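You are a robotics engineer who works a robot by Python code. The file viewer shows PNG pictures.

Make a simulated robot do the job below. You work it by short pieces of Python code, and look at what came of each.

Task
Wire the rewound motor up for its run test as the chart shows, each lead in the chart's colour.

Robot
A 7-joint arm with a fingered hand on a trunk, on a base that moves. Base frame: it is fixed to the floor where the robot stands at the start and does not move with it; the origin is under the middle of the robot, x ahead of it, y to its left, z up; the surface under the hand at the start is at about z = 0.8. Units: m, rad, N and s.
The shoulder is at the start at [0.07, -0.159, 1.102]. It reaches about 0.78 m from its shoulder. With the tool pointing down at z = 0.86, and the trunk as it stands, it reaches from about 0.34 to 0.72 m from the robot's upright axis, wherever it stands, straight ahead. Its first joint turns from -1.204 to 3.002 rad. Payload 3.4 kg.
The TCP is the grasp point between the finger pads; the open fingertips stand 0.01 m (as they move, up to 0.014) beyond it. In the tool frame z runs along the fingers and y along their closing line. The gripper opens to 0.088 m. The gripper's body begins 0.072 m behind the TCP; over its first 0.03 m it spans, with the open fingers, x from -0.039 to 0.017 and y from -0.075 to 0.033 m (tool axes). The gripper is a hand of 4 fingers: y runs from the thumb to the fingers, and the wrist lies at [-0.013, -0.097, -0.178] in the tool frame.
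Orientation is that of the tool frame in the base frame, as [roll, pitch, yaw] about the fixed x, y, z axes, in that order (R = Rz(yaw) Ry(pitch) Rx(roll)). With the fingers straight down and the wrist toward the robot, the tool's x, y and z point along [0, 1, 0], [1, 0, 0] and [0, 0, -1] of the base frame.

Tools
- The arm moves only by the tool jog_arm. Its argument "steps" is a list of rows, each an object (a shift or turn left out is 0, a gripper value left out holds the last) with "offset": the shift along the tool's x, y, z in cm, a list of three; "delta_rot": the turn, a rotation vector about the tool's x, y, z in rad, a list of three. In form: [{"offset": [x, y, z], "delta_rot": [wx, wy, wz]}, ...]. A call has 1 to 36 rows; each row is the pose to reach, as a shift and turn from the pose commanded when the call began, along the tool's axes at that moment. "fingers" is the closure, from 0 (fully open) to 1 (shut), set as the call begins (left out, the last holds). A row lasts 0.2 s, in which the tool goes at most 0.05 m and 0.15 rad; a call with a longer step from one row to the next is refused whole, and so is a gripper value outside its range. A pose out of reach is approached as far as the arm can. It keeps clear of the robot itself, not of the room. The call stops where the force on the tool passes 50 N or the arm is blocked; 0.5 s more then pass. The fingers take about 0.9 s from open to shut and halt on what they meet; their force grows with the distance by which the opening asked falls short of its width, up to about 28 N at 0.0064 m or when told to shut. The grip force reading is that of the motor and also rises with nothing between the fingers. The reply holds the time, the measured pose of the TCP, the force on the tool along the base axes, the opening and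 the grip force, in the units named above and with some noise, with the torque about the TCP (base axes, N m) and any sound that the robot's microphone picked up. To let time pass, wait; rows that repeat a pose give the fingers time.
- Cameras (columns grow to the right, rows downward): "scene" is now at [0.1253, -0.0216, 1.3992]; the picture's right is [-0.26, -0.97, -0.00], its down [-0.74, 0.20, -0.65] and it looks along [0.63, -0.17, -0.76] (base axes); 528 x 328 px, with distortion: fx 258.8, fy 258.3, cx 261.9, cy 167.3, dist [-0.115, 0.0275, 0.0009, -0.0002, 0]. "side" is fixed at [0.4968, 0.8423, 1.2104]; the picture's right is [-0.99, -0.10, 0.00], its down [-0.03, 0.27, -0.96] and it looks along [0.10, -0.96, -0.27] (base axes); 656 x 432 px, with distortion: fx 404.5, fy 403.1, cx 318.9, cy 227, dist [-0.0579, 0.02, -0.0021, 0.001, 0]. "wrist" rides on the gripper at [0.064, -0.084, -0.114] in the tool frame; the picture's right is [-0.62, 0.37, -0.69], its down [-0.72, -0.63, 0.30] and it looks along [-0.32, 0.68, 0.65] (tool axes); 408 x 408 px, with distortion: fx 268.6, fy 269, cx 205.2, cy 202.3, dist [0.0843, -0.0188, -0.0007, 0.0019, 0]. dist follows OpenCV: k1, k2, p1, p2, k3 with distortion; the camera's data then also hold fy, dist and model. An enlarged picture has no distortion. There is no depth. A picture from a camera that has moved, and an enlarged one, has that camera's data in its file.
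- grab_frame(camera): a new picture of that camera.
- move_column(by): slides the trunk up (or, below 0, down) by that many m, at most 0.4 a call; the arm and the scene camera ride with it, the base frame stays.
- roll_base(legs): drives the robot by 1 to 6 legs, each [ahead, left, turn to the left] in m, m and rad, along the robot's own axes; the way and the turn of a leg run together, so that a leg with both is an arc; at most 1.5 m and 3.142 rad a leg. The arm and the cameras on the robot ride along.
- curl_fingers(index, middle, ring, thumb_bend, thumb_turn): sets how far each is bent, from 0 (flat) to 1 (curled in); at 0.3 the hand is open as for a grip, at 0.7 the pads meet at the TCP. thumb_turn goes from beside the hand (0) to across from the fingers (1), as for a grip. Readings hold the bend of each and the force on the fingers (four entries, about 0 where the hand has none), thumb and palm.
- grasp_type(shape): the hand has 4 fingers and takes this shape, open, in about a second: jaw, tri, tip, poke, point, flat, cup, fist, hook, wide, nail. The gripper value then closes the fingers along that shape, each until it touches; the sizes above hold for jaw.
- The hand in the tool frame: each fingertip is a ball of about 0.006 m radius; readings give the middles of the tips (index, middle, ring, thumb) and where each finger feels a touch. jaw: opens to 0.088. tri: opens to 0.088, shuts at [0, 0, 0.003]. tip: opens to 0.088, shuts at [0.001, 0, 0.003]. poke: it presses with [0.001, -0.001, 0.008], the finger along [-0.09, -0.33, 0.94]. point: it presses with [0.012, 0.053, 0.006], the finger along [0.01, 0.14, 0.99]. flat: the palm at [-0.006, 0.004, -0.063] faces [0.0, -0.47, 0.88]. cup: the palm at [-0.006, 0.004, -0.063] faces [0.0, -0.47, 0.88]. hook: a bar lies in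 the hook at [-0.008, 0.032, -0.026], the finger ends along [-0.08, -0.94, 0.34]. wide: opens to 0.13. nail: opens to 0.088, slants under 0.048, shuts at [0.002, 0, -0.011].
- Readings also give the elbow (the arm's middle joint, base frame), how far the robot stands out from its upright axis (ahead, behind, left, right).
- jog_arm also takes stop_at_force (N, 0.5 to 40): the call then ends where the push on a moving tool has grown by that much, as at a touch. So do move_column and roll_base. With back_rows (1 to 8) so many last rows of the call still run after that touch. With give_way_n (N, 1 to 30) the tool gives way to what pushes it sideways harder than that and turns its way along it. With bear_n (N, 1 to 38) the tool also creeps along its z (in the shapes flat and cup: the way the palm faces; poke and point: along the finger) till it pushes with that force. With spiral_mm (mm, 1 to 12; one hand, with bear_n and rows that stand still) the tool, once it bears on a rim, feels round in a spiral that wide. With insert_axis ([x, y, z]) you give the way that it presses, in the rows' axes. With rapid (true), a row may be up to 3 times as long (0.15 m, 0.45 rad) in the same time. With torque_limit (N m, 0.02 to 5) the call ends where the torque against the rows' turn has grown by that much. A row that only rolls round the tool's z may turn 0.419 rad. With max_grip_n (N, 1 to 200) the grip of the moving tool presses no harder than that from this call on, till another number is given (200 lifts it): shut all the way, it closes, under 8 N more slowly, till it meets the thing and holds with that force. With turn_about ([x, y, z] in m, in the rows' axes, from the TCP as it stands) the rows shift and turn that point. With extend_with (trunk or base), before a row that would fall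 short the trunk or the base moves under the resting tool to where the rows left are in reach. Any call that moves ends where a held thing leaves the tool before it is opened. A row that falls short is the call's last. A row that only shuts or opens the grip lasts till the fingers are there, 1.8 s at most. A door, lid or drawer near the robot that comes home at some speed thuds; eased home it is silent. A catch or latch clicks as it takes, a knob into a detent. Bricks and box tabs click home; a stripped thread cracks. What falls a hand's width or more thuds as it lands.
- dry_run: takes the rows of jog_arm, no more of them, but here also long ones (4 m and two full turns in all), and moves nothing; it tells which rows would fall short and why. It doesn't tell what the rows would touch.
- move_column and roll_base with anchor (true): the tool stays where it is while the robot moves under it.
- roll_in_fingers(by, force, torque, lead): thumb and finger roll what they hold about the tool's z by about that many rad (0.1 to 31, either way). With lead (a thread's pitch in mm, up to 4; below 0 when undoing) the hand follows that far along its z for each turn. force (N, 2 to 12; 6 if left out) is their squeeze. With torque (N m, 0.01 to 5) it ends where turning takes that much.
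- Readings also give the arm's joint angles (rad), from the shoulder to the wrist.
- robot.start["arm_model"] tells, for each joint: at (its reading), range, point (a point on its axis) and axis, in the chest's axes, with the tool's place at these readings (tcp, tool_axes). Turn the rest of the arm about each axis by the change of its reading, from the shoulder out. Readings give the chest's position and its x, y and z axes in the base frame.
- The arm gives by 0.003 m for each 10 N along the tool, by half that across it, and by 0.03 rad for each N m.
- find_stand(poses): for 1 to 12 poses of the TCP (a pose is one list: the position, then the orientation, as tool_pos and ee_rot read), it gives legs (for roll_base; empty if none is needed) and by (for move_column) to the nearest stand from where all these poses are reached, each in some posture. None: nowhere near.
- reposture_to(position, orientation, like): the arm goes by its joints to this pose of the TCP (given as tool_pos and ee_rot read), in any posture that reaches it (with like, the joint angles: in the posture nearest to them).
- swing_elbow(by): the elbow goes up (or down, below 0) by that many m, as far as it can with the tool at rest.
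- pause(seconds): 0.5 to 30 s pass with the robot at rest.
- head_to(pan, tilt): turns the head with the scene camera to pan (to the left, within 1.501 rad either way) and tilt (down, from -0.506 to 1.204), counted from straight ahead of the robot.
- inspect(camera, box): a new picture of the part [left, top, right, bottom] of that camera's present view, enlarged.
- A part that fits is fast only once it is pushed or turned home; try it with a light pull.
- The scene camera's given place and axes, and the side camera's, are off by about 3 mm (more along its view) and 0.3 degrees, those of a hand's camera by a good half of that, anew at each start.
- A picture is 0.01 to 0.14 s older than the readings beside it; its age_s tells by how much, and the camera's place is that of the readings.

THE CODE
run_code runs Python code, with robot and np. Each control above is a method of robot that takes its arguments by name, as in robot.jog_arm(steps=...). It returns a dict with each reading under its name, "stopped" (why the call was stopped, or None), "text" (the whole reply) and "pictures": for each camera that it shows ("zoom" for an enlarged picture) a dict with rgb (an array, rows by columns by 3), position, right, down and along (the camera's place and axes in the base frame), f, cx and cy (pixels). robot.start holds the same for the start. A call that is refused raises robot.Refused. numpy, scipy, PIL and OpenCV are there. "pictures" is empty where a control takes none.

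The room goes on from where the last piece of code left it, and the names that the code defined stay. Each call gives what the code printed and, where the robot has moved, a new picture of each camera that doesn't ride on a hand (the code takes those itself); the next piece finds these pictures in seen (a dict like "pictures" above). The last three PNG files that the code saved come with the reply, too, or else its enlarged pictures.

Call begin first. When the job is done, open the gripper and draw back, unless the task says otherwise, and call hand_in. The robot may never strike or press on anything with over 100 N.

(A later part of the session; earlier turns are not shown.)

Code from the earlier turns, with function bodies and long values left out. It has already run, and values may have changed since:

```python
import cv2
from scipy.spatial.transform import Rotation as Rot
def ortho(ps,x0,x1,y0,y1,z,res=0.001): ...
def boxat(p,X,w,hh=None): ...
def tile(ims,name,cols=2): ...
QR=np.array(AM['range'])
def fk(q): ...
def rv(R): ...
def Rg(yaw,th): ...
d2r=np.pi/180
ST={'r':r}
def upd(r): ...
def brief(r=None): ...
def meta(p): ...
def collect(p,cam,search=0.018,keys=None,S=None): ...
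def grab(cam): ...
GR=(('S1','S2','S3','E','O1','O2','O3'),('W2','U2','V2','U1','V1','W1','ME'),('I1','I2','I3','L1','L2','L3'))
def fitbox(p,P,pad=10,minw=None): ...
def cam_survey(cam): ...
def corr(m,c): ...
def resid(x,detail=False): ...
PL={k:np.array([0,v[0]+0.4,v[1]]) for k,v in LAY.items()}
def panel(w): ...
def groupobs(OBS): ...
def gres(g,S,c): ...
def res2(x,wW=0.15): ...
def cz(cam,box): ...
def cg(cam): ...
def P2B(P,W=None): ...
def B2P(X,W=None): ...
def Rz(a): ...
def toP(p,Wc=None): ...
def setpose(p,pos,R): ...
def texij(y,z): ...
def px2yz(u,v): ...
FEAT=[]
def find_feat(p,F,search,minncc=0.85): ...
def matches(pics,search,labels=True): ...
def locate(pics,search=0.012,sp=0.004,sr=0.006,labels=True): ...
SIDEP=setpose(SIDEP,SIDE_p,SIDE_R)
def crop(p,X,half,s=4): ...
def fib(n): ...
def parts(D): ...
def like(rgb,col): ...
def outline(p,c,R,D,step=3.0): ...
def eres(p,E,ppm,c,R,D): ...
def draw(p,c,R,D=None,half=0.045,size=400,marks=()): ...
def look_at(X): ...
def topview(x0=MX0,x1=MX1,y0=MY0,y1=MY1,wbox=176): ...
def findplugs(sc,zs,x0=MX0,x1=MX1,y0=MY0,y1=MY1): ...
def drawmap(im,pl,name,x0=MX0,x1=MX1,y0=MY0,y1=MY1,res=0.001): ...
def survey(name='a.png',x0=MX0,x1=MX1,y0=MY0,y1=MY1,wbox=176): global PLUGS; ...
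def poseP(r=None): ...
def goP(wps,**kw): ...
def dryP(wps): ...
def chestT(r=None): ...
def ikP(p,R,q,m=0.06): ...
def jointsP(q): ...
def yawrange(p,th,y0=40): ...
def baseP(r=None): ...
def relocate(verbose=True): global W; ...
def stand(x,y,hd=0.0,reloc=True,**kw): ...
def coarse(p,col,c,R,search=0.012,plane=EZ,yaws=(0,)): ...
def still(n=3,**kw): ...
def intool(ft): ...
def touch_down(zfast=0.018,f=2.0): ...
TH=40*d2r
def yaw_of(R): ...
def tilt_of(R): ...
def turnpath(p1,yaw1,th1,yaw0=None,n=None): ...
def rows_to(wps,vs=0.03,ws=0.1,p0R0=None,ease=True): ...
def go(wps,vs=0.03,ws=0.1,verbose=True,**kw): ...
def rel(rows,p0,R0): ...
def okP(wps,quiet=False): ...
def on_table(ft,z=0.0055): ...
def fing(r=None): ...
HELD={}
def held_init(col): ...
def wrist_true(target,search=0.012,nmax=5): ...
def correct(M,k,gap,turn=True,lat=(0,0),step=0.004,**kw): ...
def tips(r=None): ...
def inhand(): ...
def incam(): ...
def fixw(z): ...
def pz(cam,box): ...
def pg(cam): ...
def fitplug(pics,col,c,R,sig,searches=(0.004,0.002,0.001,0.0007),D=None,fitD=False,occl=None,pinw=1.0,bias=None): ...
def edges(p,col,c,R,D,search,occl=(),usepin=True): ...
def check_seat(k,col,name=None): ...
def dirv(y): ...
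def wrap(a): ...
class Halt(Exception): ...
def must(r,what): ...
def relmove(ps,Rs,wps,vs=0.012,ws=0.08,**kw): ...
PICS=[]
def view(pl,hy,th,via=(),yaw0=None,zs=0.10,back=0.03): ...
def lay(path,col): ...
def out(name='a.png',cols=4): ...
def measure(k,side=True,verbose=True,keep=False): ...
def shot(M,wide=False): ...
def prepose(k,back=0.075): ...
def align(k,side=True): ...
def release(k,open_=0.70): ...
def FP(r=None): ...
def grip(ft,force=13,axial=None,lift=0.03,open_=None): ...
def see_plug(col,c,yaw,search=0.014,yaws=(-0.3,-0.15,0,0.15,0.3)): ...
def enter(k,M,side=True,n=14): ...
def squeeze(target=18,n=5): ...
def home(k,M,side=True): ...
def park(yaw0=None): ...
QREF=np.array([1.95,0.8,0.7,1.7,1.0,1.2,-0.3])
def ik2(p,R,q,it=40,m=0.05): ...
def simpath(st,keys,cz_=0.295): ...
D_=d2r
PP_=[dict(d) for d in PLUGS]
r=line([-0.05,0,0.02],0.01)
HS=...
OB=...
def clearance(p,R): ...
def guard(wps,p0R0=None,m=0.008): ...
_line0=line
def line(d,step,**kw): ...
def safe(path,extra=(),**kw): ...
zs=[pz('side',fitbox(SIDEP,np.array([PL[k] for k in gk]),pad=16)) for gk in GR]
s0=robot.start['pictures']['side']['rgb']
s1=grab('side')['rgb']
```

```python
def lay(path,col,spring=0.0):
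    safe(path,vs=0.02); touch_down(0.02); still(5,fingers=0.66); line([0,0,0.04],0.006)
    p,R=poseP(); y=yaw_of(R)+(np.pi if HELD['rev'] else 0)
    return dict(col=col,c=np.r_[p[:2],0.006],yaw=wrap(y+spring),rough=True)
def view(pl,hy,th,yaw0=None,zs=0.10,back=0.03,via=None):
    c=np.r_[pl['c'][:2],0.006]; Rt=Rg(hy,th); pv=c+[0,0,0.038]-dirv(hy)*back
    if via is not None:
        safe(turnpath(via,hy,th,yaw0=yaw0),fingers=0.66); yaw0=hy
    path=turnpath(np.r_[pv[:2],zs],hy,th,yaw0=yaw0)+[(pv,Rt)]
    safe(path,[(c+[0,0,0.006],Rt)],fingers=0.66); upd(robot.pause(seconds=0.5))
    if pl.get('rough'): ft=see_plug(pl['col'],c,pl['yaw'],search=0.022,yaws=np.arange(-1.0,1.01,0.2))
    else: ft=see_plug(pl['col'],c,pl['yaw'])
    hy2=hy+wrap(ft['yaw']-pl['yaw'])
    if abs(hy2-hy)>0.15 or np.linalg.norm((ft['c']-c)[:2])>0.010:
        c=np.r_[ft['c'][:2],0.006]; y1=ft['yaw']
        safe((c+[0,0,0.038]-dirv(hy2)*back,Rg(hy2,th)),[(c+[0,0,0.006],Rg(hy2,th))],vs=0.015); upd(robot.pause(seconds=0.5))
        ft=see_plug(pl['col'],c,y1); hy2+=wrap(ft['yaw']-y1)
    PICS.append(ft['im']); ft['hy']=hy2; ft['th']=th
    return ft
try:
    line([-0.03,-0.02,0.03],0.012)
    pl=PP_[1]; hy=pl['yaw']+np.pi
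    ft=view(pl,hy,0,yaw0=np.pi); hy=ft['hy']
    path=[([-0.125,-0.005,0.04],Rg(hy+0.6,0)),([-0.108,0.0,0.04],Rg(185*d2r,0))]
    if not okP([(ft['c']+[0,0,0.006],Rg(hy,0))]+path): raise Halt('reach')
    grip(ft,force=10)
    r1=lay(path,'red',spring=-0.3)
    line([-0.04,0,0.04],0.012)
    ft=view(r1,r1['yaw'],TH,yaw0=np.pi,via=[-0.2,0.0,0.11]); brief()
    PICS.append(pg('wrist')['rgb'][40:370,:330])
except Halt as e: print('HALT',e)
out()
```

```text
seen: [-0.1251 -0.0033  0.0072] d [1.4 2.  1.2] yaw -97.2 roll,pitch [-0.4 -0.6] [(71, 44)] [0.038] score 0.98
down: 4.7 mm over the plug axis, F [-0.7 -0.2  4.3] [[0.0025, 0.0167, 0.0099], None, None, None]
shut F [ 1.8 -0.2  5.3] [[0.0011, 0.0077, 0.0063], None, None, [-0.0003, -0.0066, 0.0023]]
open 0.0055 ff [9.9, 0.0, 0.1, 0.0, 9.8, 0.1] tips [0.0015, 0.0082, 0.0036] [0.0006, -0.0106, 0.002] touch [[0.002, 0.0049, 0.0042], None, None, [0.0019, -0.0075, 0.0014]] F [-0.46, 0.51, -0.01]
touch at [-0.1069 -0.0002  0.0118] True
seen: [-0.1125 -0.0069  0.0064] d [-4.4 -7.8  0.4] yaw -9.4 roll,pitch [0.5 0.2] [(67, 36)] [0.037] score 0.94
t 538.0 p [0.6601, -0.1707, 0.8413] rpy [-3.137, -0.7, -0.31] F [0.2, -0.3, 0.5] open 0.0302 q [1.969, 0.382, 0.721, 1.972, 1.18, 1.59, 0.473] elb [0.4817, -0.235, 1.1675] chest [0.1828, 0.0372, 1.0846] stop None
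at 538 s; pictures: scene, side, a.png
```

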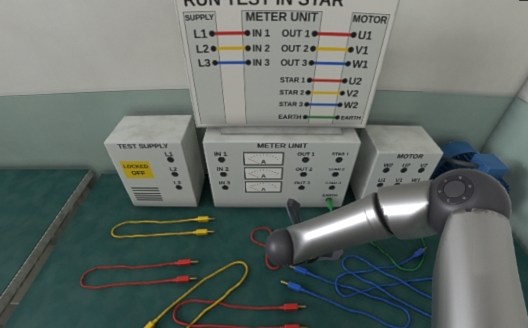

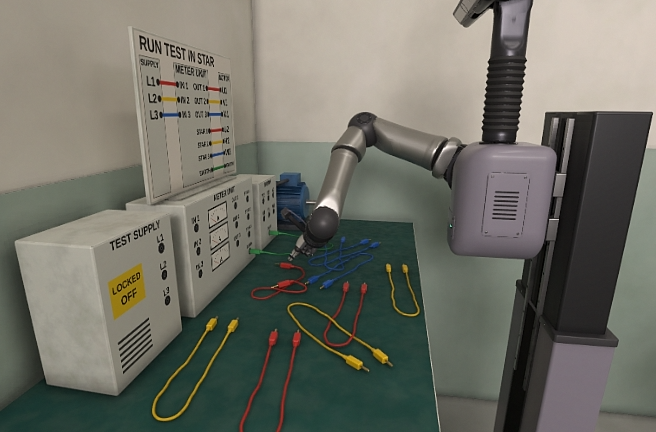

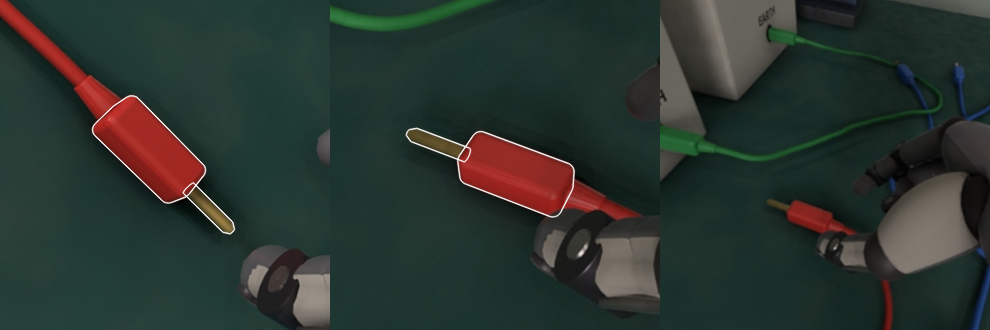

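```python
def insert(k,side=True):
    M=align(k,side); M=enter(k,M,side); M=home(k,M,side); release(k); line([-0.05,0,0.05],0.015)
    PICS.append(check_seat(k,HELD['col'])[35:365,35:365]); print('DONE',k)
def carry(k,wps,yaw0=None,vs=0.02):
    path=turnpath(wps[0],0,TH,yaw0=yaw0)+[(np.array(p,float),Rg(0,TH)) for p in wps[1:]]+[(prepose(k),Rg(0,TH))]
    safe(path,[(PL[k]+[-0.015,0,0.006],Rg(0,TH))],vs=vs,stop_at_force=6)
    r=ST['r']; print('carried: q',r['joint angles'],'open',r['opening'],'ff',r['finger forces'][0],'F',np.round(FP(),1))
try:
    grip(ft,axial=-0.008)
    carry('U1',[[-0.14,-0.04,0.09],[-0.12,-0.15,0.105]])
    insert('U1')
except Halt as e: print('HALT',e); shot(ST['M'],True)
out()
```

```text
down: 5.9 mm over the plug axis, F [-0.7  0.9  3.8] [[-0.0046, 0.0167, 0.0091], None, None, [-0.0037, -0.0191, 0.0095]]
shut F [-0.3  0.4  3.1] [[0.0012, 0.0038, 0.0028], None, None, [0.0003, -0.0097, 0.0045]]
open 0.0063 ff [5.6, 0.0, 0.0, 0.1, 5.7, 0.0] tips [0.0008, 0.0074, 0.0042] [0.0002, -0.0126, 0.0035] touch [[0.0011, 0.0042, 0.0043], None, None, [-0.0004, -0.0086, 0.0033]] F [-0.11, -0.11, 0.0]
carried: q [2.33, 0.827, 0.382, 1.913, 0.888, 1.154, -0.089] open 0.0076 ff 5.9 F [0.1 0.2 0.1]
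 tip [-31.9  -1.4   8.2] yaw -1.7 pit 9.2 | loc 13 0.09 | fit [(41, 55), (24, 20)] | hand [ 7.5  0.4 -4. ] [ 3 -9 -1] F [ 0.1 -0.4 -0.2]
 tip [-12.    0.4   1.4] yaw -0.2 pit 2.8 | loc 13 0.02 | fit [(41, 56), (23, 20)] | hand [ 7.4  0.4 -3.7] [  3 -12  -2] F [0.4 0.2 0.1]
 tip [-4.6 -0.9  0.6] yaw 0.4 pit 1.1 | loc 13 0.03 | fit [(42, 56), (23, 20)] | hand [ 7.5  0.4 -3.6] [  3 -13  -1] F [-0.  -0.2 -0.3]
 tip [-1.  -0.8  0.2] yaw 0.1 pit 2.2 | loc 13 0.03 | fit [(42, 52), (22, 18)] | hand [ 7.5  0.4 -3.5] [  3 -14  -2] F [-0.  -0.1 -0.4]
 tip [0.6 0.3 0.6] yaw 0.2 pit 4.4 | loc 13 0.03 | fit [(42, 46), (24, 16)] | hand [ 7.5  0.4 -3.2] [  3 -16  -1] F [-0.5 -0.1 -0.2]
 tip [ 4.  -0.   0.1] yaw -0.5 pit 3.4 | loc 13 0.02 | fit [(42, 32), (22, 12)] | hand [ 7.4  0.3 -3.4] [  4 -15  -2] F [-0.6 -0.1 -0.3]
 squeeze 18.4 18.4
 tip [ 6.4 -0.1 -0. ] yaw 0.5 pit 2.0 | loc 12 0.02 | fit [(41, 21), (23, 9)] | hand [ 6.8 -0.1 -3.7] [  4 -14  -1] F [-2.2 -0.3 -0.4]
HALT too near: ('boxes', 4) 0.002 at [-0.02  -0.161  0.099]
at 577 s; pictures: scene, side, a.png
```

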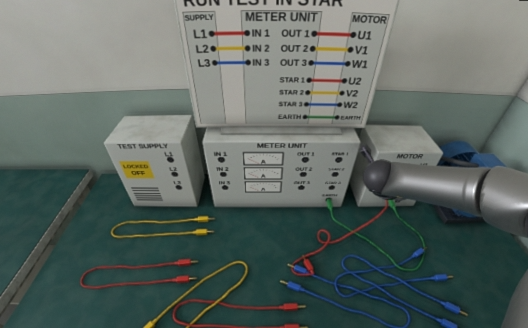

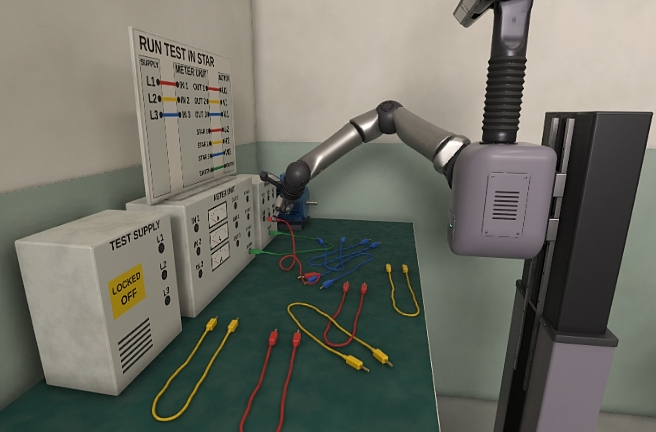

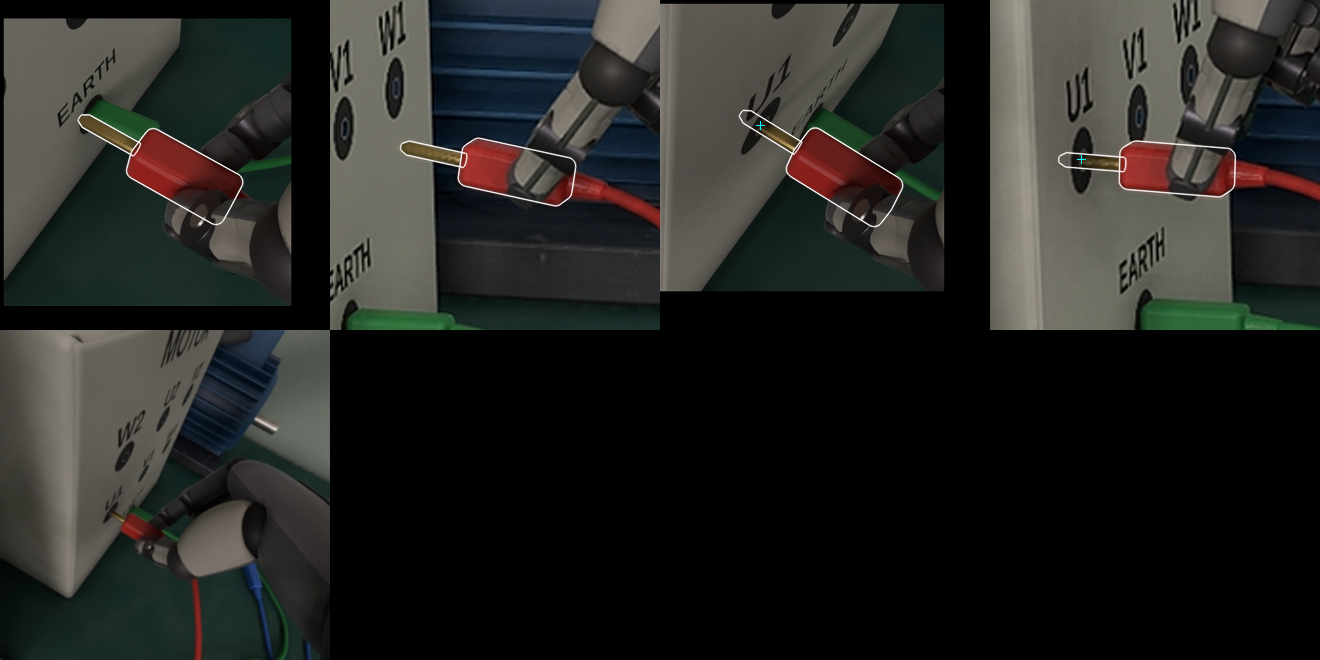

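```python
try:
    print(tilt_of(poseP()[1])/d2r)
    r=upd(robot.jog_arm(steps=[{'delta_rot':[0,0.015*(i+1),0]} for i in range(9)],turn_about=[0.001,0,0.003],stop_at_force=6)); print(r['stopped'],tilt_of(poseP()[1])/d2r)
    HELD['R']=Rot.from_rotvec([0,-0.11,0]).as_matrix()@HELD['R']; HELD['c']=np.array([0.001,0,0.003])+Rot.from_rotvec([0,-0.11,0]).as_matrix()@(HELD['c']-[0.001,0,0.003])
    M=measure('U1'); M=measure('U1',keep=True)
    if M['ang']<4*d2r and M['e'][0]>0.004:
        M=home('U1',M); release('U1'); line([-0.05,0,0.05],0.015); PICS.append(check_seat('U1','red')[35:365,35:365])
except Halt as e: print('HALT',e); shot(ST['M'],True)
out(cols=5)
```

```text
27.961899806242577
None 35.75613936553225
 tip [ 6.5 -0.1  0. ] yaw -0.1 pit 2.7 | loc 12 0.08 | fit [(39, 25), (22, 9)] | hand [ 6.8  0.1 -4.4] [ 4 -7 -2] F [-2.5 -0.2 -0.7]
 tip [ 6.5 -0.   0.1] yaw -0.0 pit 2.9 | loc 12 0.08 | fit [(39, 27), (22, 9)] | hand [ 6.8  0.1 -4.4] [ 4 -7 -2] F [-3.1 -0.2 -0.3]
 squeeze 18.7 18.6
 tip [ 7.3 -0.   0.1] yaw 0.3 pit 2.6 | loc 12 0.08 | fit [(38, 23), (23, 8)] | hand [ 6.7  0.1 -4.5] [ 4 -7 -1] F [-3.2  0.  -0.7]
 tip [16.1  0.3  0.4] yaw 1.6 pit 1.0 | loc 12 0.08 | fit [(36, 0), (22, 0)] | hand [ 5.3  0.2 -4.5] [ 4 -5  0] F [-11.8   2.    2. ]
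 tip [17.8  0.1  0.3] yaw 1.0 pit 0.8 | loc 11 0.02 | fit [(37, 0), (21, 0)] | hand [ 5.4  0.1 -4.6] [ 3 -5  0] F [-11.4   1.1   1.2]
 heard [None, 'snap']
U1 seat: gap 0.1 mm dz -0.0 [(41, 0)]
at 598 s; pictures: scene, side, a.png
```

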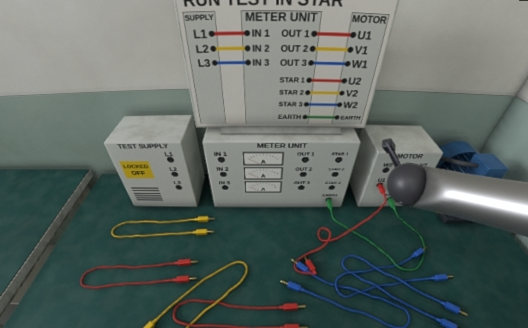

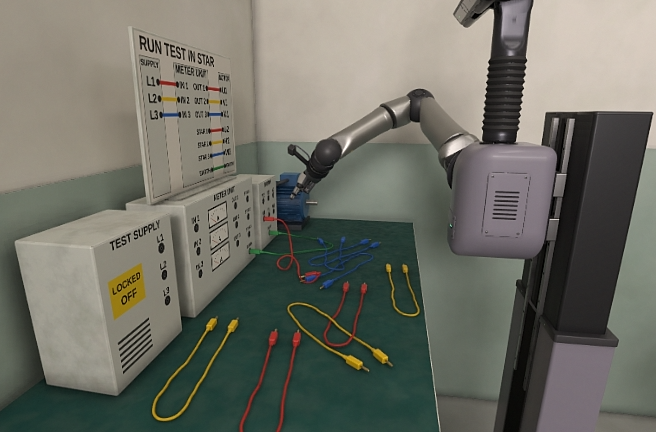

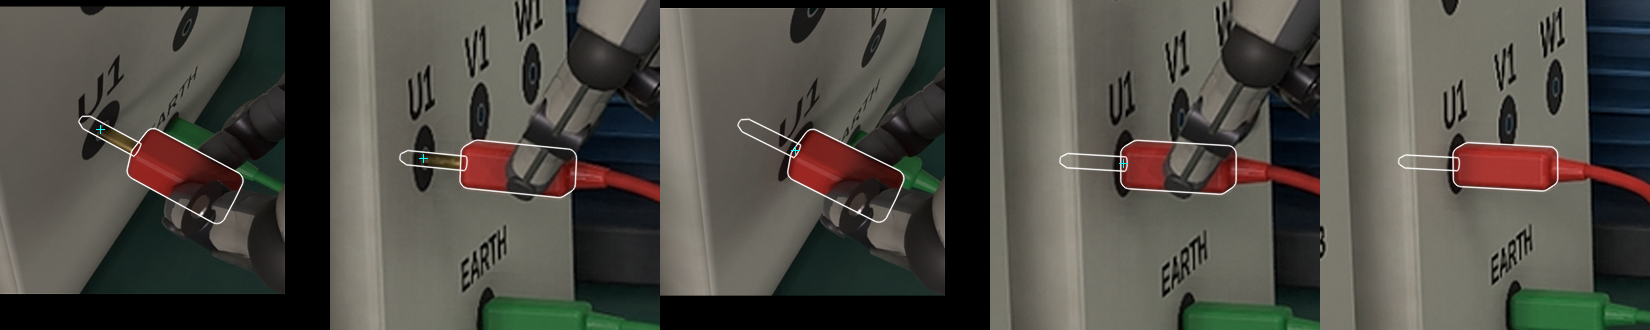

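```python
def pivot(k,to=38*d2r):
    d=to-tilt_of(poseP()[1])
    if d<2*d2r: return
    n=int(np.ceil(d/0.015)); r=upd(robot.jog_arm(steps=[{'delta_rot':[0,d*(i+1)/n,0]} for i in range(n)],turn_about=[0.001,0,0.003],stop_at_force=6))
    Q=Rot.from_rotvec([0,-0.85*d,0]).as_matrix(); o=np.array([0.001,0,0.003]); HELD['R']=Q@HELD['R']; HELD['c']=o+Q@(HELD['c']-o); print(' pivoted by %.0f'%(d/d2r))
def home(k,M,side=True):
    heard=[]
    r=line([0.008-M['e'][0],0,0],0.0007,stop_at_force=7); pivot(k); squeeze(); M=measure(k,side)
    if M['e'][0]<0.0045 or M['lat']>0.0015: raise Halt('stuck in the mouth')
    r=line([0.0215-M['e'][0],0,0],0.0006,stop_at_force=14,hold=2); heard.append(r.get('heard')); M=measure(k,side)
    for i in range(4):
        if M['e'][0]>0.0174: break
        if FP()[0]<-19: raise Halt('high force, not home')
        r=line([0.002,0,0],0.0005,stop_at_force=14,hold=2); heard.append(r.get('heard')); M=measure(k,side)
    print(' heard',heard)
    if M['e'][0]<0.0174: raise Halt('not home')
    return M
def park(yaw0=None):
    b=baseP(); p,R=poseP()
    if p[0]>-0.2: safe((np.array([-0.2,p[1],max(p[2]+0.03,0.16)]),R))
    elif p[2]<0.12: safe((np.array([p[0],p[1],0.13]),R))
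    tgt=np.array([min(b[0]+0.38,-0.26),max(b[1]-0.52,-0.40),0.26])
    safe(turnpath(tgt,-10*d2r,15*d2r,yaw0=yaw0),vs=0.04,ws=0.12)
try:
    park(); brief(); look_at([-0.22,0.05,0]); survey(y0=-0.45,y1=0.65)
except Halt as e: print('HALT',e)
```

```text
t 601.7 p [0.5058, -0.5109, 1.0553] rpy [-3.138, -0.264, -0.264] F [0.2, 1.1, 0.1] open 0.0238 q [2.702, 1.686, 0.974, 1.862, 0.841, 2.018, -1.464] elb [0.2235, -0.4083, 1.0745] chest [0.182, 0.0341, 1.0885] stop None
0 red [-0.1837  0.36  ] -83.1 (24, 14)
1 red [-0.1912  0.0496] -155.5 (14, 0)
2 red [-0.2274  0.3553] -83.4 (23, 15)
3 red [-0.2883  0.1054] -87.8 (25, 16)
4 red [-0.3314  0.106 ] -90.3 (26, 16)
5 yellow [-0.0487  0.3354] -85.4 (18, 16)
6 yellow [-0.0925  0.3325] -85.6 (18, 16)
7 yellow [-0.3398  0.4086] 143.0 (26, 15)
8 yellow [-0.3825  0.3821] 128.4 (32, 14)
9 yellow [-0.3859 -0.038 ] -84.7 (18, 15)
10 yellow [-0.4299 -0.0421] -84.7 (24, 13)
11 blue [-0.1621 -0.2409] -63.4 (12, 9)
12 blue [-0.193   0.0714] -129.5 (8, 2)
13 blue [-0.2329 -0.2685] -89.2 (18, 10)
14 blue [-0.2417  0.0943] 66.4 (24, 11)
15 blue [-0.3047 -0.2613] -122.3 (24, 14)
16 blue [-0.3397 -0.2351] -120.7 (25, 14)
at 603 s; pictures: scene, side, a.png
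```

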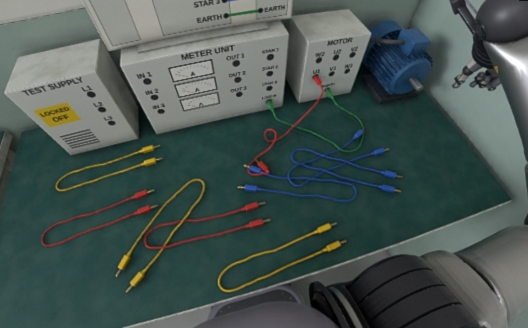

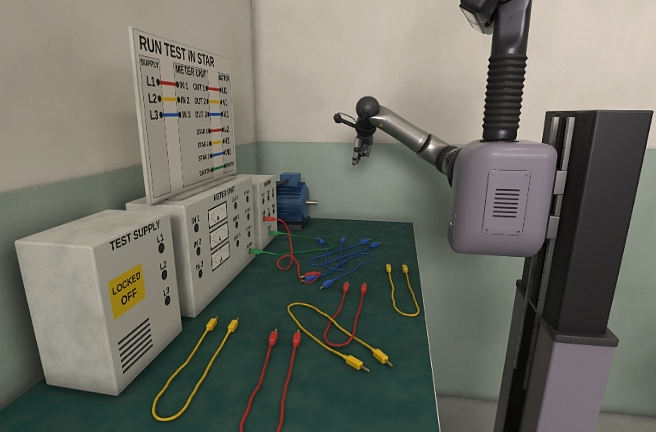

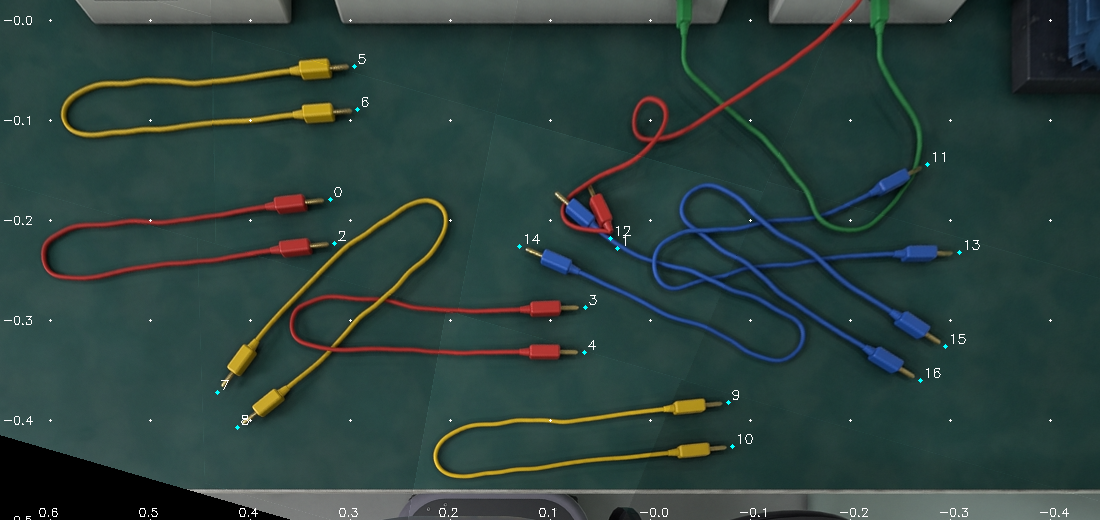

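```python
sc=pg('scene')
ims=[]
for X in ([-0.17,0.04,0.01],[-0.17,-0.22,0.01]):
    ims.append(crop(pz('scene',boxat(sc,X,88)),X,160,2)['rgb']); ims.append(crop(pz('side',boxat(SIDEP,X,110)),X,160,2)['rgb'])
tile(ims,'a.png',2)
```

```text
at 603 s; pictures: a.png
```

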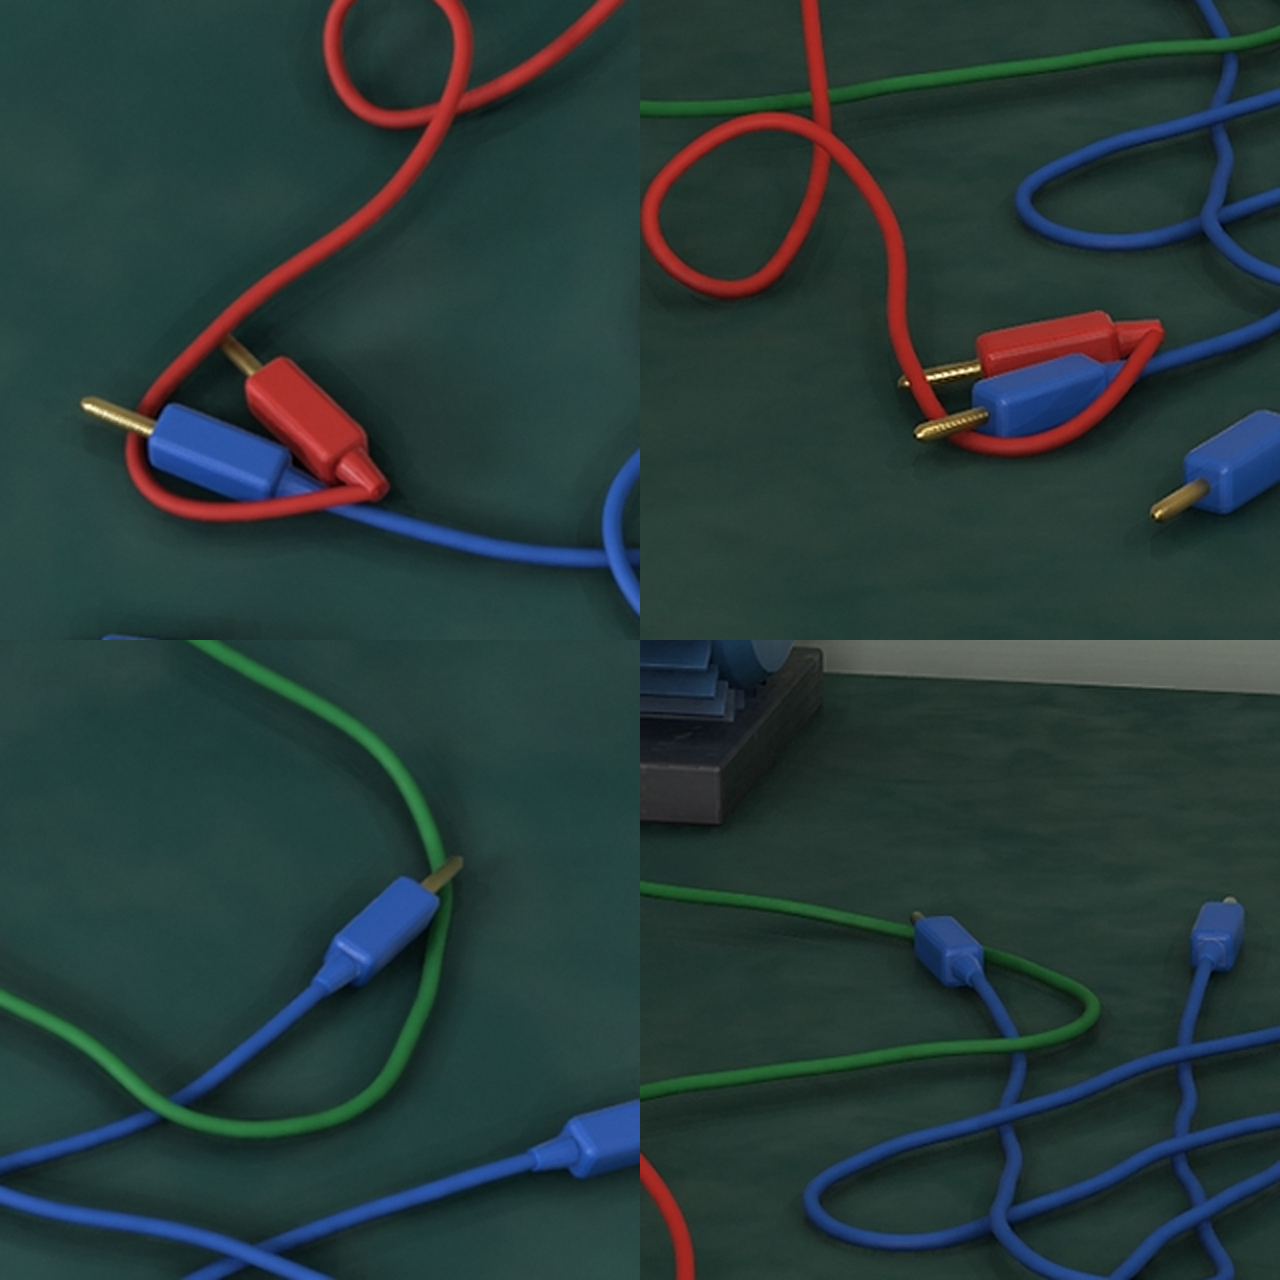

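```python
def orthoc(p,c,half,z=0.008,res=0.00025,marks=()):
    im=ortho([p],c[0]-half,c[0]+half,c[1]-half,c[1]+half,z,res).copy(); q=lambda X:(int(round((c[1]+half-X[1])/res)),int(round((c[0]+half-X[0])/res)))
    for x in np.arange(np.ceil((c[0]-half)/0.01)*0.01,c[0]+half,0.01):
        cv2.putText(im,'%d'%round(x*1e3),(2,q([x,0])[1]+4),0,0.35,(255,255,255),1)
        for y in np.arange(np.ceil((c[1]-half)/0.01)*0.01,c[1]+half,0.01): cv2.circle(im,q([x,y]),1,(255,255,255),-1)
    for y in np.arange(np.ceil((c[1]-half)/0.01)*0.01,c[1]+half,0.01): cv2.putText(im,'%d'%round(y*1e3),(q([0,y])[0]-9,im.shape[0]-4),0,0.35,(255,255,255),1)
    for m in marks:
        if len(m)==2: cv2.circle(im,q(m[0]),int(m[1]/res),(0,255,255),1)
        else:
            cc,R,_=m; P=cc+np.array([[.015,.006,0],[.015,-.006,0],[-.015,-.006,0],[-.015,.006,0]])@R.T
            cv2.polylines(im,[np.array([q(x) for x in P],np.int32)],True,(255,255,255),1); cv2.line(im,q(cc+R[:,0]*.015),q(cc+R[:,0]*.033),(255,255,255),1)
    return im
try:
    pl=dict(col='red',c=np.array([-0.191,0.050,0.006]),yaw=25*d2r)
    c=pl['c']; hy=pl['yaw']; Rt=Rg(hy,0); pv=c+[0,0,0.05]-dirv(hy)*0.035
    safe(turnpath(np.r_[pv[:2],0.12],hy,0)+[(pv,Rt)],fingers=0.66); upd(robot.pause(seconds=0.5))
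    fr=see_plug('red',c,hy); z=fr['z']
    fr2=fitplug([z],'red',fr['c'],fr['R'],[.004,.004,.003,.2,.2,.2],searches=(0.002,0.001,0.0007),bias=0.0001); print(fr2['c'],Rot.from_matrix(fr2['R']).as_euler('xyz')/d2r,fr2['n'])
    fb=see_plug('blue',np.array([-0.193,0.072,0.006]),52*d2r)
    tile([draw(z,fr2['c'],fr2['R'],half=0.05,size=480),orthoc(z,c+[0,0.012,0],0.06,marks=[(fr2['c'],fr2['R'],0),(fb['c'],fb['R'],0)])],'a.png')
except Halt as e: print('HALT',e)
```

```text
DRY: would fall short: row 1 (row 1: joint 3, 6 at its end (1 is at the shoulder); short by 0.275 m and 0.436 rad; another posture of the arm reaches the last pose; with extend_with the robot looks for a place from which the rows are in reach)
HALT not in reach
at 603 s; pictures: scene, side
```

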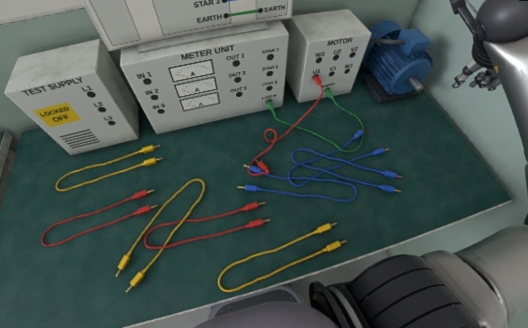

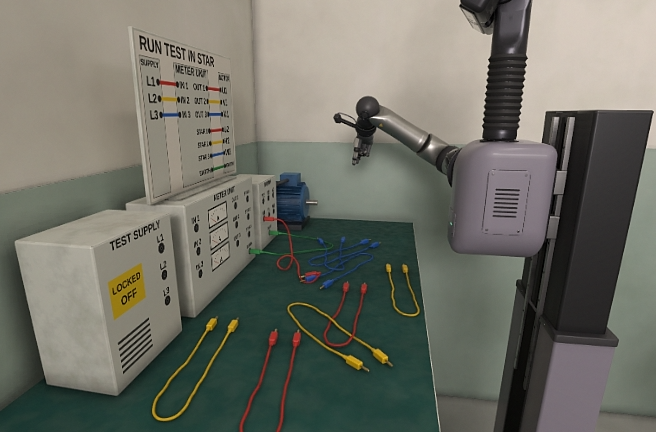

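```python
def park(yaw0=None):
    b=baseP(); p,R=poseP()
    if p[0]>-0.2: safe((np.array([-0.2,p[1],max(p[2]+0.03,0.16)]),R))
    elif p[2]<0.12: safe((np.array([p[0],p[1],0.13]),R))
    tgt=np.array([min(b[0]+0.38,-0.25),max(b[1]-0.55,-0.40),0.19])
    safe(turnpath(tgt,10*d2r,10*d2r,yaw0=yaw0),vs=0.04,ws=0.12)
try:
    safe(([-0.23,-0.30,0.16],Rg(20*d2r,15*d2r))); brief()
    pl=dict(col='red',c=np.array([-0.191,0.050,0.006]),yaw=25*d2r)
    c=pl['c']; hy=pl['yaw']; Rt=Rg(hy,0); pv=c+[0,0,0.05]-dirv(hy)*0.035
    safe(turnpath(np.r_[pv[:2],0.12],hy,0)+[(pv,Rt)],fingers=0.66); upd(robot.pause(seconds=0.5)); brief()
    fr=see_plug('red',c,hy); z=fr['z']
    fr2=fitplug([z],'red',fr['c'],fr['R'],[.004,.004,.003,.2,.2,.2],searches=(0.002,0.001,0.0007),bias=0.0001); print(fr2['c'],Rot.from_matrix(fr2['R']).as_euler('xyz')/d2r,fr2['n'])
    fb=see_plug('blue',np.array([-0.193,0.072,0.006]),52*d2r)
    tile([draw(z,fr2['c'],fr2['R'],half=0.05,size=480),orthoc(z,c+[0,0.012,0],0.06,marks=[(fr2['c'],fr2['R'],0),(fb['c'],fb['R'],0)])],'a.png')
except Halt as e: print('HALT',e)
```

```text
t 605.0 p [0.5475, -0.47, 0.9573] rpy [3.136, -0.255, 0.266] F [0.1, -0.2, -1.7] open 0.0238 q [2.463, 1.873, 0.965, 2.044, 0.859, 1.567, -1.714] elb [0.1903, -0.3976, 1.0323] chest [0.1819, 0.0346, 1.0897] stop None
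t 609.1 p [0.5788, -0.1331, 0.8572] rpy [-3.14, 0.0, 0.343] F [0.1, -0.6, -0.6] open 0.0268 q [2.011, 0.613, 0.922, 2.197, 1.333, 1.625, -0.483] elb [0.4496, -0.2887, 1.1754] chest [0.1831, 0.0356, 1.0896] stop None
seen: [-0.193   0.0465  0.006 ] d [-2.  -3.5 -0. ] yaw 26.0 roll,pitch [0.3 0.6] [(62, 37)] [0.037] score 0.95
[-0.1929  0.0467  0.0062] [ 2.5733  8.1647 21.9856] [(63, 36)]
seen: [-0.1956  0.0681  0.0065] d [-2.6 -3.9  0.5] yaw 49.3 roll,pitch [ 0.5 -0.5] [(67, 53)] [0.048] score 0.95
at 609 s; pictures: scene, side, a.png
```

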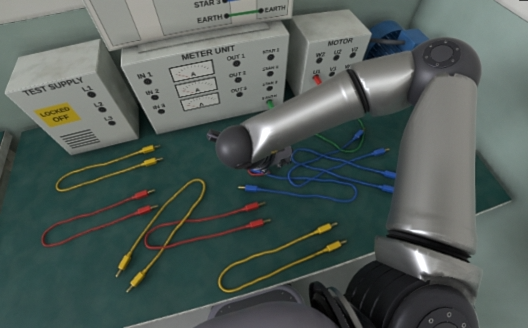

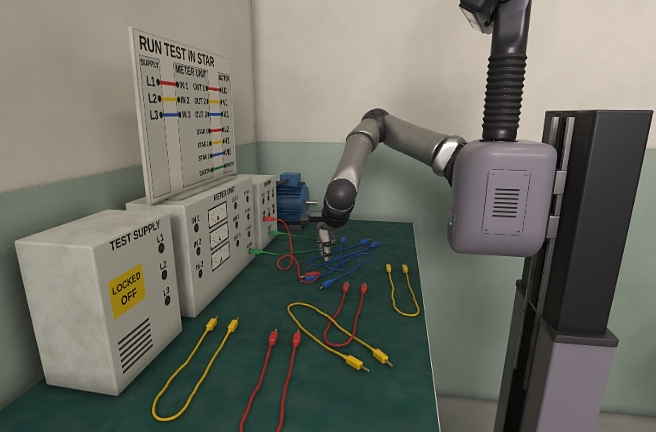

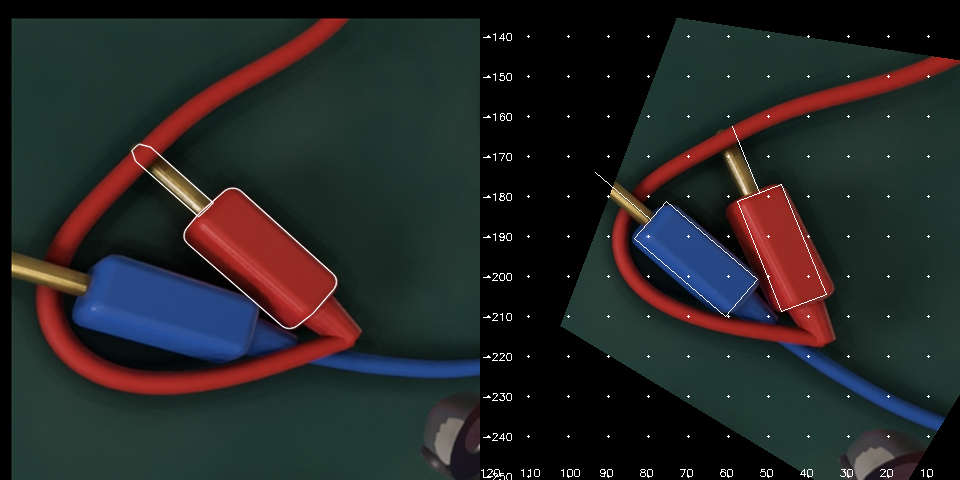

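```python
def thumb_sweep(at,hy,d,finger=3):
    ps,Rs=poseP(); Rt=Rg(hy,0); tip=np.array(ST['r']['fingertips'][finger]); t=np.r_[at,0]-Rt@[tip[0],tip[1],0]
    must(relmove(ps,Rs,[(np.r_[t[:2],0.036],Rt)]),'over')
    r=line([0,0,-0.028],0.0012,stop_at_force=2.0); z=poseP()[0][2]; print('touch at z',z,r.get('touch'))
    if z>0.0165: raise Halt('landed on something')
    line([0,0,0.0012],0.0012)
    r=line(np.r_[d,0],0.002,stop_at_force=5); print(r['stopped'])
    line([0,0,0.04],0.006)
try:
    hy=22*d2r; thumb_sweep([-0.179,0.066],hy,(-0.012*dirv(hy)-0.022*dirv(hy+np.pi/2))[:2])
    line(-0.035*dirv(hy),0.012,hold=2)
    fr=see_plug('red',np.array([-0.195,0.035,0.006]),-10*d2r,search=0.022,yaws=np.arange(-0.9,0.91,0.15))
    tile([orthoc(pz('wrist',boxat(pg('wrist'),fr['c'],220)),fr['c']+[0,0.012,0],0.06,marks=[(fr['c'],fr['R'],0)])],'a.png',1)
except Halt as e: print('HALT',e)
```

```text
touch at z 0.012685539031812687 [[0.0018, 0.0225, 0.0096], None, None, None]
None
seen: [-0.1987  0.0297  0.0065] d [-3.7 -5.3  0.5] yaw -18.9 roll,pitch [0.5 2.9] [(71, 38)] [0.056] score 0.99
at 623 s; pictures: scene, side, a.png
```

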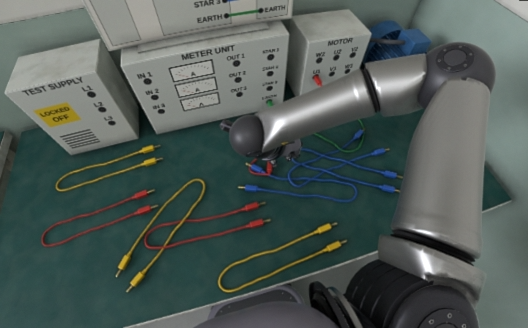

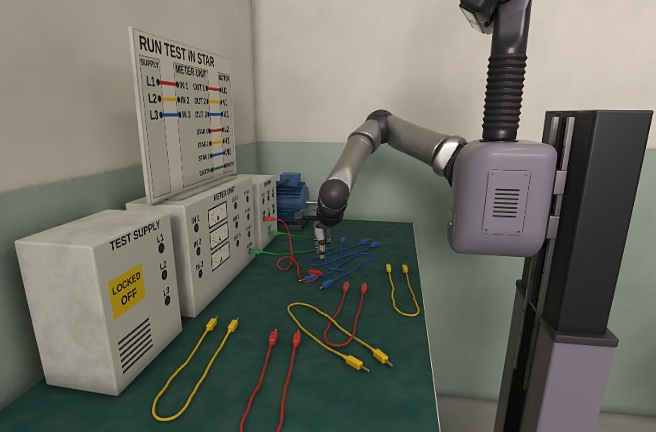

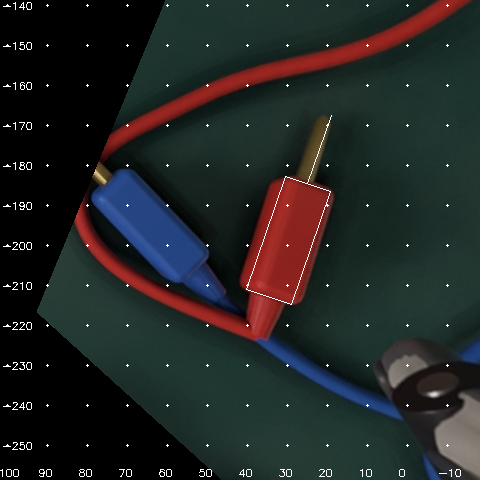

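```python
try:
    ft=view(fr,fr['yaw'],0,zs=0.06)
    grip(ft,force=10,axial=0.003,open_=0.70,lift=0.05)
    path=[([-0.18,0.05,0.09],Rg(-10*d2r,0)),([-0.13,0.12,0.08],Rg(10*d2r,0)),([-0.105,0.175,0.04],Rg(15*d2r,0))]
    rw=lay(path,'red'); line([-0.02,0,0.05],0.015)
    park(); brief(); PICS.clear(); look_at([-0.22,0.05,0]); survey(y0=-0.45,y1=0.45)
except Halt as e: print('HALT',e); out()
```

```text
seen: [-0.1993  0.0335  0.0084] d [-0.6  3.8  2.4] yaw -18.2 roll,pitch [0.7 2.3] [(67, 56)] [0.03] score 0.99
down: 3.1 mm over the plug axis, F [-0.1 -0.1  4.1] [[0.0031, 0.0161, 0.0101], None, None, [0.0039, -0.019, 0.0089]]
shut F [-0.7 -1.9  7.9] [[0.0025, 0.0112, 0.0067], None, None, [-0.0004, -0.0036, 0.0022]]
open 0.0064 ff [10.0, 0.0, 0.0, 0.0, 10.0, 0.0] tips [-0.0002, 0.011, 0.005] [0.0, -0.009, 0.0022] touch [[0.001, 0.0065, 0.0029], None, None, [0.0, -0.0053, 0.0018]] F [-0.05, -0.27, -0.16]
touch at [-0.1061  0.1746  0.0128] True
t 661.2 p [0.5108, -0.5427, 0.9895] rpy [-3.14, -0.169, 0.085] F [0.4, 0.5, -0.9] open 0.0299 q [2.585, 1.843, 0.995, 1.815, 0.813, 1.714, -1.864] elb [0.1997, -0.4017, 1.0376] chest [0.1822, 0.0345, 1.0906] stop None
0 red [-0.1048  0.1721] 13.9 (18, 7)
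1 red [-0.1837  0.3602] -83.4 (26, 16)
2 red [-0.2274  0.3553] -83.5 (28, 16)
3 red [-0.2883  0.1056] -87.8 (23, 15)
4 red [-0.3314  0.1062] -90.2 (25, 15)
5 yellow [-0.0487  0.3353] -85.6 (19, 15)
6 yellow [-0.0925  0.3323] -85.6 (22, 14)
7 yellow [-0.3399  0.4087] 143.0 (28, 14)
8 yellow [-0.3825  0.3821] 128.6 (33, 17)
9 yellow [-0.386  -0.0379] -84.7 (20, 14)
10 yellow [-0.4299 -0.0425] -84.9 (19, 14)
11 blue [-0.162  -0.2412] -63.1 (13, 9)
12 blue [-0.1861  0.0515] 54.4 (23, 15)
13 blue [-0.2329 -0.2684] -89.5 (19, 9)
14 blue [-0.2417  0.0944] 66.4 (20, 14)
15 blue [-0.3047 -0.2613] -122.6 (24, 12)
16 blue [-0.3397 -0.2351] -120.5 (25, 14)
at 662 s; pictures: scene, side, a.png
```

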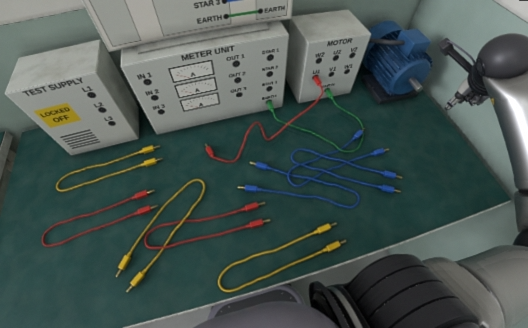

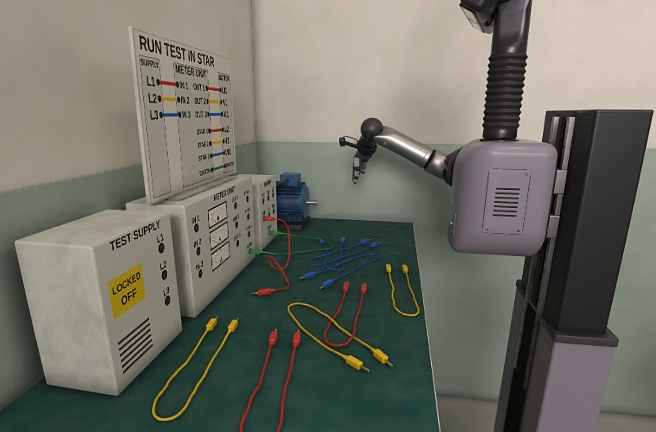

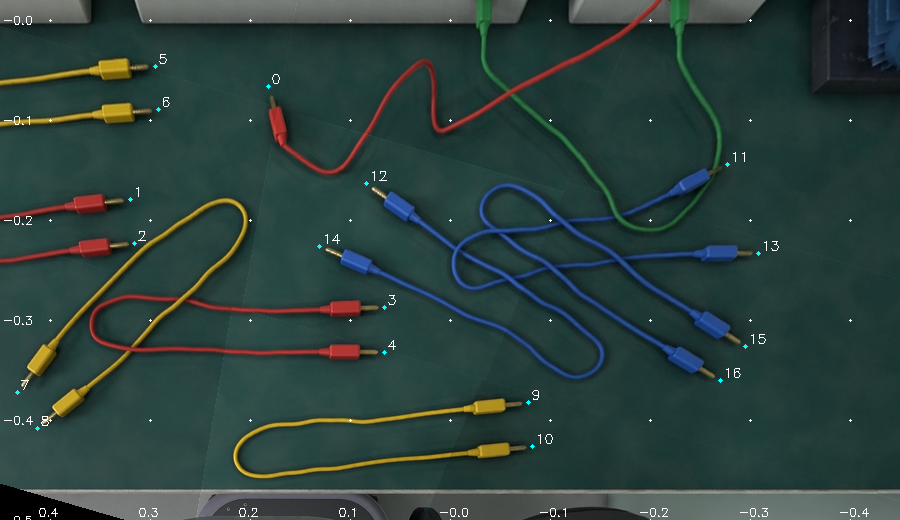

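```python
def drag(pts,hy,f=0.90,yaw0=None,hys=None):
    Rt=Rg(hy,0); p0=np.array(pts[0],float)
    safe(turnpath(np.r_[p0,0.10],hy,0,yaw0=yaw0)+[(np.r_[p0,0.035],Rt)],[(np.r_[p,0.013],Rg(h_,0)) for p,h_ in zip(pts,hys or [hy]*len(pts))],fingers=f)
    w=pg('wrist'); PICS.append(cv2.resize(w['rgb'][120:380,60:320],(330,330)))
    touch_down(0.021); z=poseP()[0][2]
    if z>0.0175: line([0,0,0.03],0.006); raise Halt('landed on something')
    line([0,0,0.001],0.001)
    for p,h_ in zip(pts[1:],(hys or [hy]*len(pts))[1:]):
        for part in range(4):
            pa,_=poseP(); d=np.r_[np.array(p)-pa[:2],0]; L=np.linalg.norm(d)
            if L<0.006: break
            d*=min(1,0.07/L); ps,Rs=poseP()
            r=relmove(ps,Rs,[(ps+d,Rg(h_,0))],vs=0.005,ws=0.03,stop_at_force=6); r2=still(2); fz=FP()[2]
            if r['stopped']: print('stop',r['contact_force'])
            if fz>2.5: line([0,0,0.0012],0.0012)
            elif fz<0.6:
                line([0,0,-0.004],0.0007,stop_at_force=1.8); line([0,0,0.0007],0.001)
        print('dragged to',np.round(poseP()[0],3))
    pa,_=poseP(); back=np.r_[np.array(pts[-2])-pts[-1],0]; line(0.008*back/np.linalg.norm(back)+[0,0,0.003],0.003); line([0,0,0.07],0.01)
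try:
    stand(-0.77,0.12)
    drag([(-0.318,-0.098),(-0.375,-0.175),(-0.41,-0.24)],57*d2r)
    PICS.clear(); park(); look_at([-0.25,-0.05,0]); survey(y0=-0.45,y1=0.35)
except Halt as e: print('HALT',e); out()
```

```text
relocate: n 51 med 0.03 dW [ 0.8  0.  -0.1  0.6]
base [-0.7764  0.1181  0.0007]
touch at [-0.3164 -0.0969  0.0124] True
dragged to [-0.373 -0.175  0.016]
dragged to [-0.409 -0.235  0.015]
0 red [-0.1051  0.1722] 13.2 (14, 4)
1 red [-0.2884  0.1054] -87.5 (23, 16)
2 red [-0.3314  0.1062] -90.2 (25, 16)
3 yellow [-0.0486  0.3354] 93.5 (14, 5)
4 yellow [-0.0929  0.3322] 93.8 (17, 4)
5 yellow [-0.3862 -0.0384] -84.1 (22, 13)
6 yellow [-0.43   -0.0424] -84.4 (25, 14)
7 blue [-0.1618 -0.2407] -64.4 (12, 12)
8 blue [-0.2328 -0.2684] -89.2 (18, 10)
9 blue [-0.259  -0.0234] 59.1 (17, 15)
10 blue [-0.2969 -0.0013] 62.5 (21, 14)
11 blue [-0.3042 -0.2613] -122.4 (20, 13)
12 blue [-0.3396 -0.235 ] -120.6 (22, 16)
at 697 s; pictures: scene, side, a.png
```

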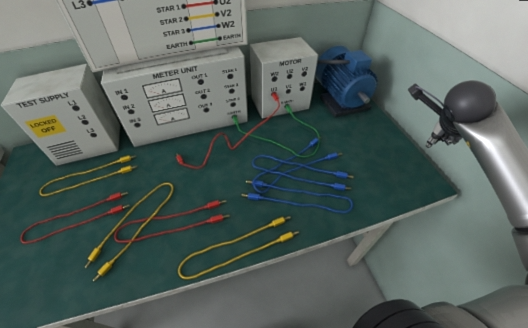

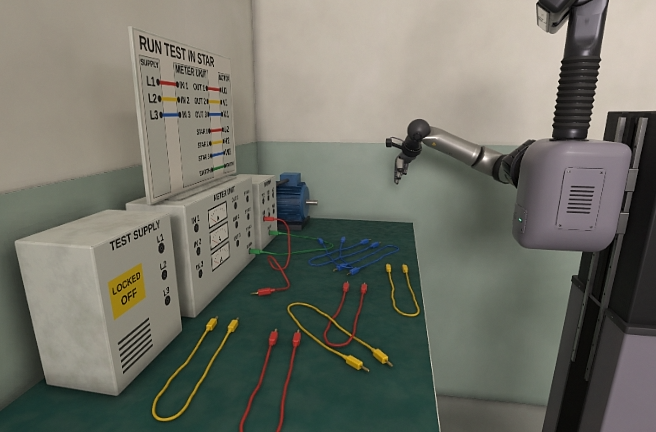

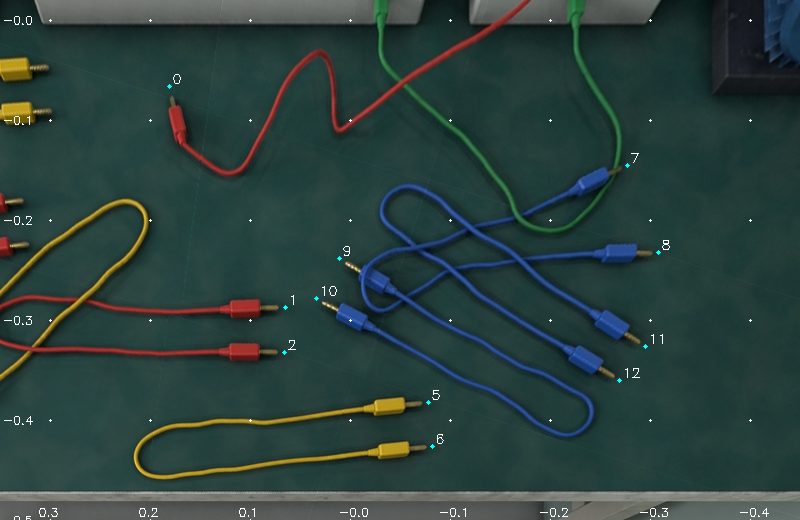

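```python
try:
    drag([(-0.388,-0.208),(-0.42,-0.265),(-0.428,-0.345)],62*d2r)
    PICS.clear(); park(); look_at([-0.25,-0.05,0]); survey(y0=-0.45,y1=0.30)
except Halt as e: print('HALT',e); out()
```

```text
touch at [-0.3883 -0.2111  0.0121] True
dragged to [-0.419 -0.265  0.014]
dragged to [-0.429 -0.345  0.013]
0 red [-0.1053  0.172 ] 13.5 (15, 5)
1 red [-0.2883  0.1055] -87.8 (24, 17)
2 red [-0.3315  0.1062] -89.9 (24, 17)
3 yellow [-0.3863 -0.0383] -84.0 (23, 13)
4 yellow [-0.4302 -0.0425] -84.3 (24, 14)
5 blue [-0.1619 -0.2407] -64.6 (15, 10)
6 blue [-0.2325 -0.2684] -91.6 (20, 11)
7 blue [-0.2872 -0.0636] 59.6 (21, 11)
8 blue [-0.3044 -0.2614] -122.5 (18, 16)
9 blue [-0.3321 -0.0598] 60.0 (20, 9)
10 blue [-0.3397 -0.235 ] -120.6 (22, 13)
at 727 s; pictures: scene, side, a.png
```

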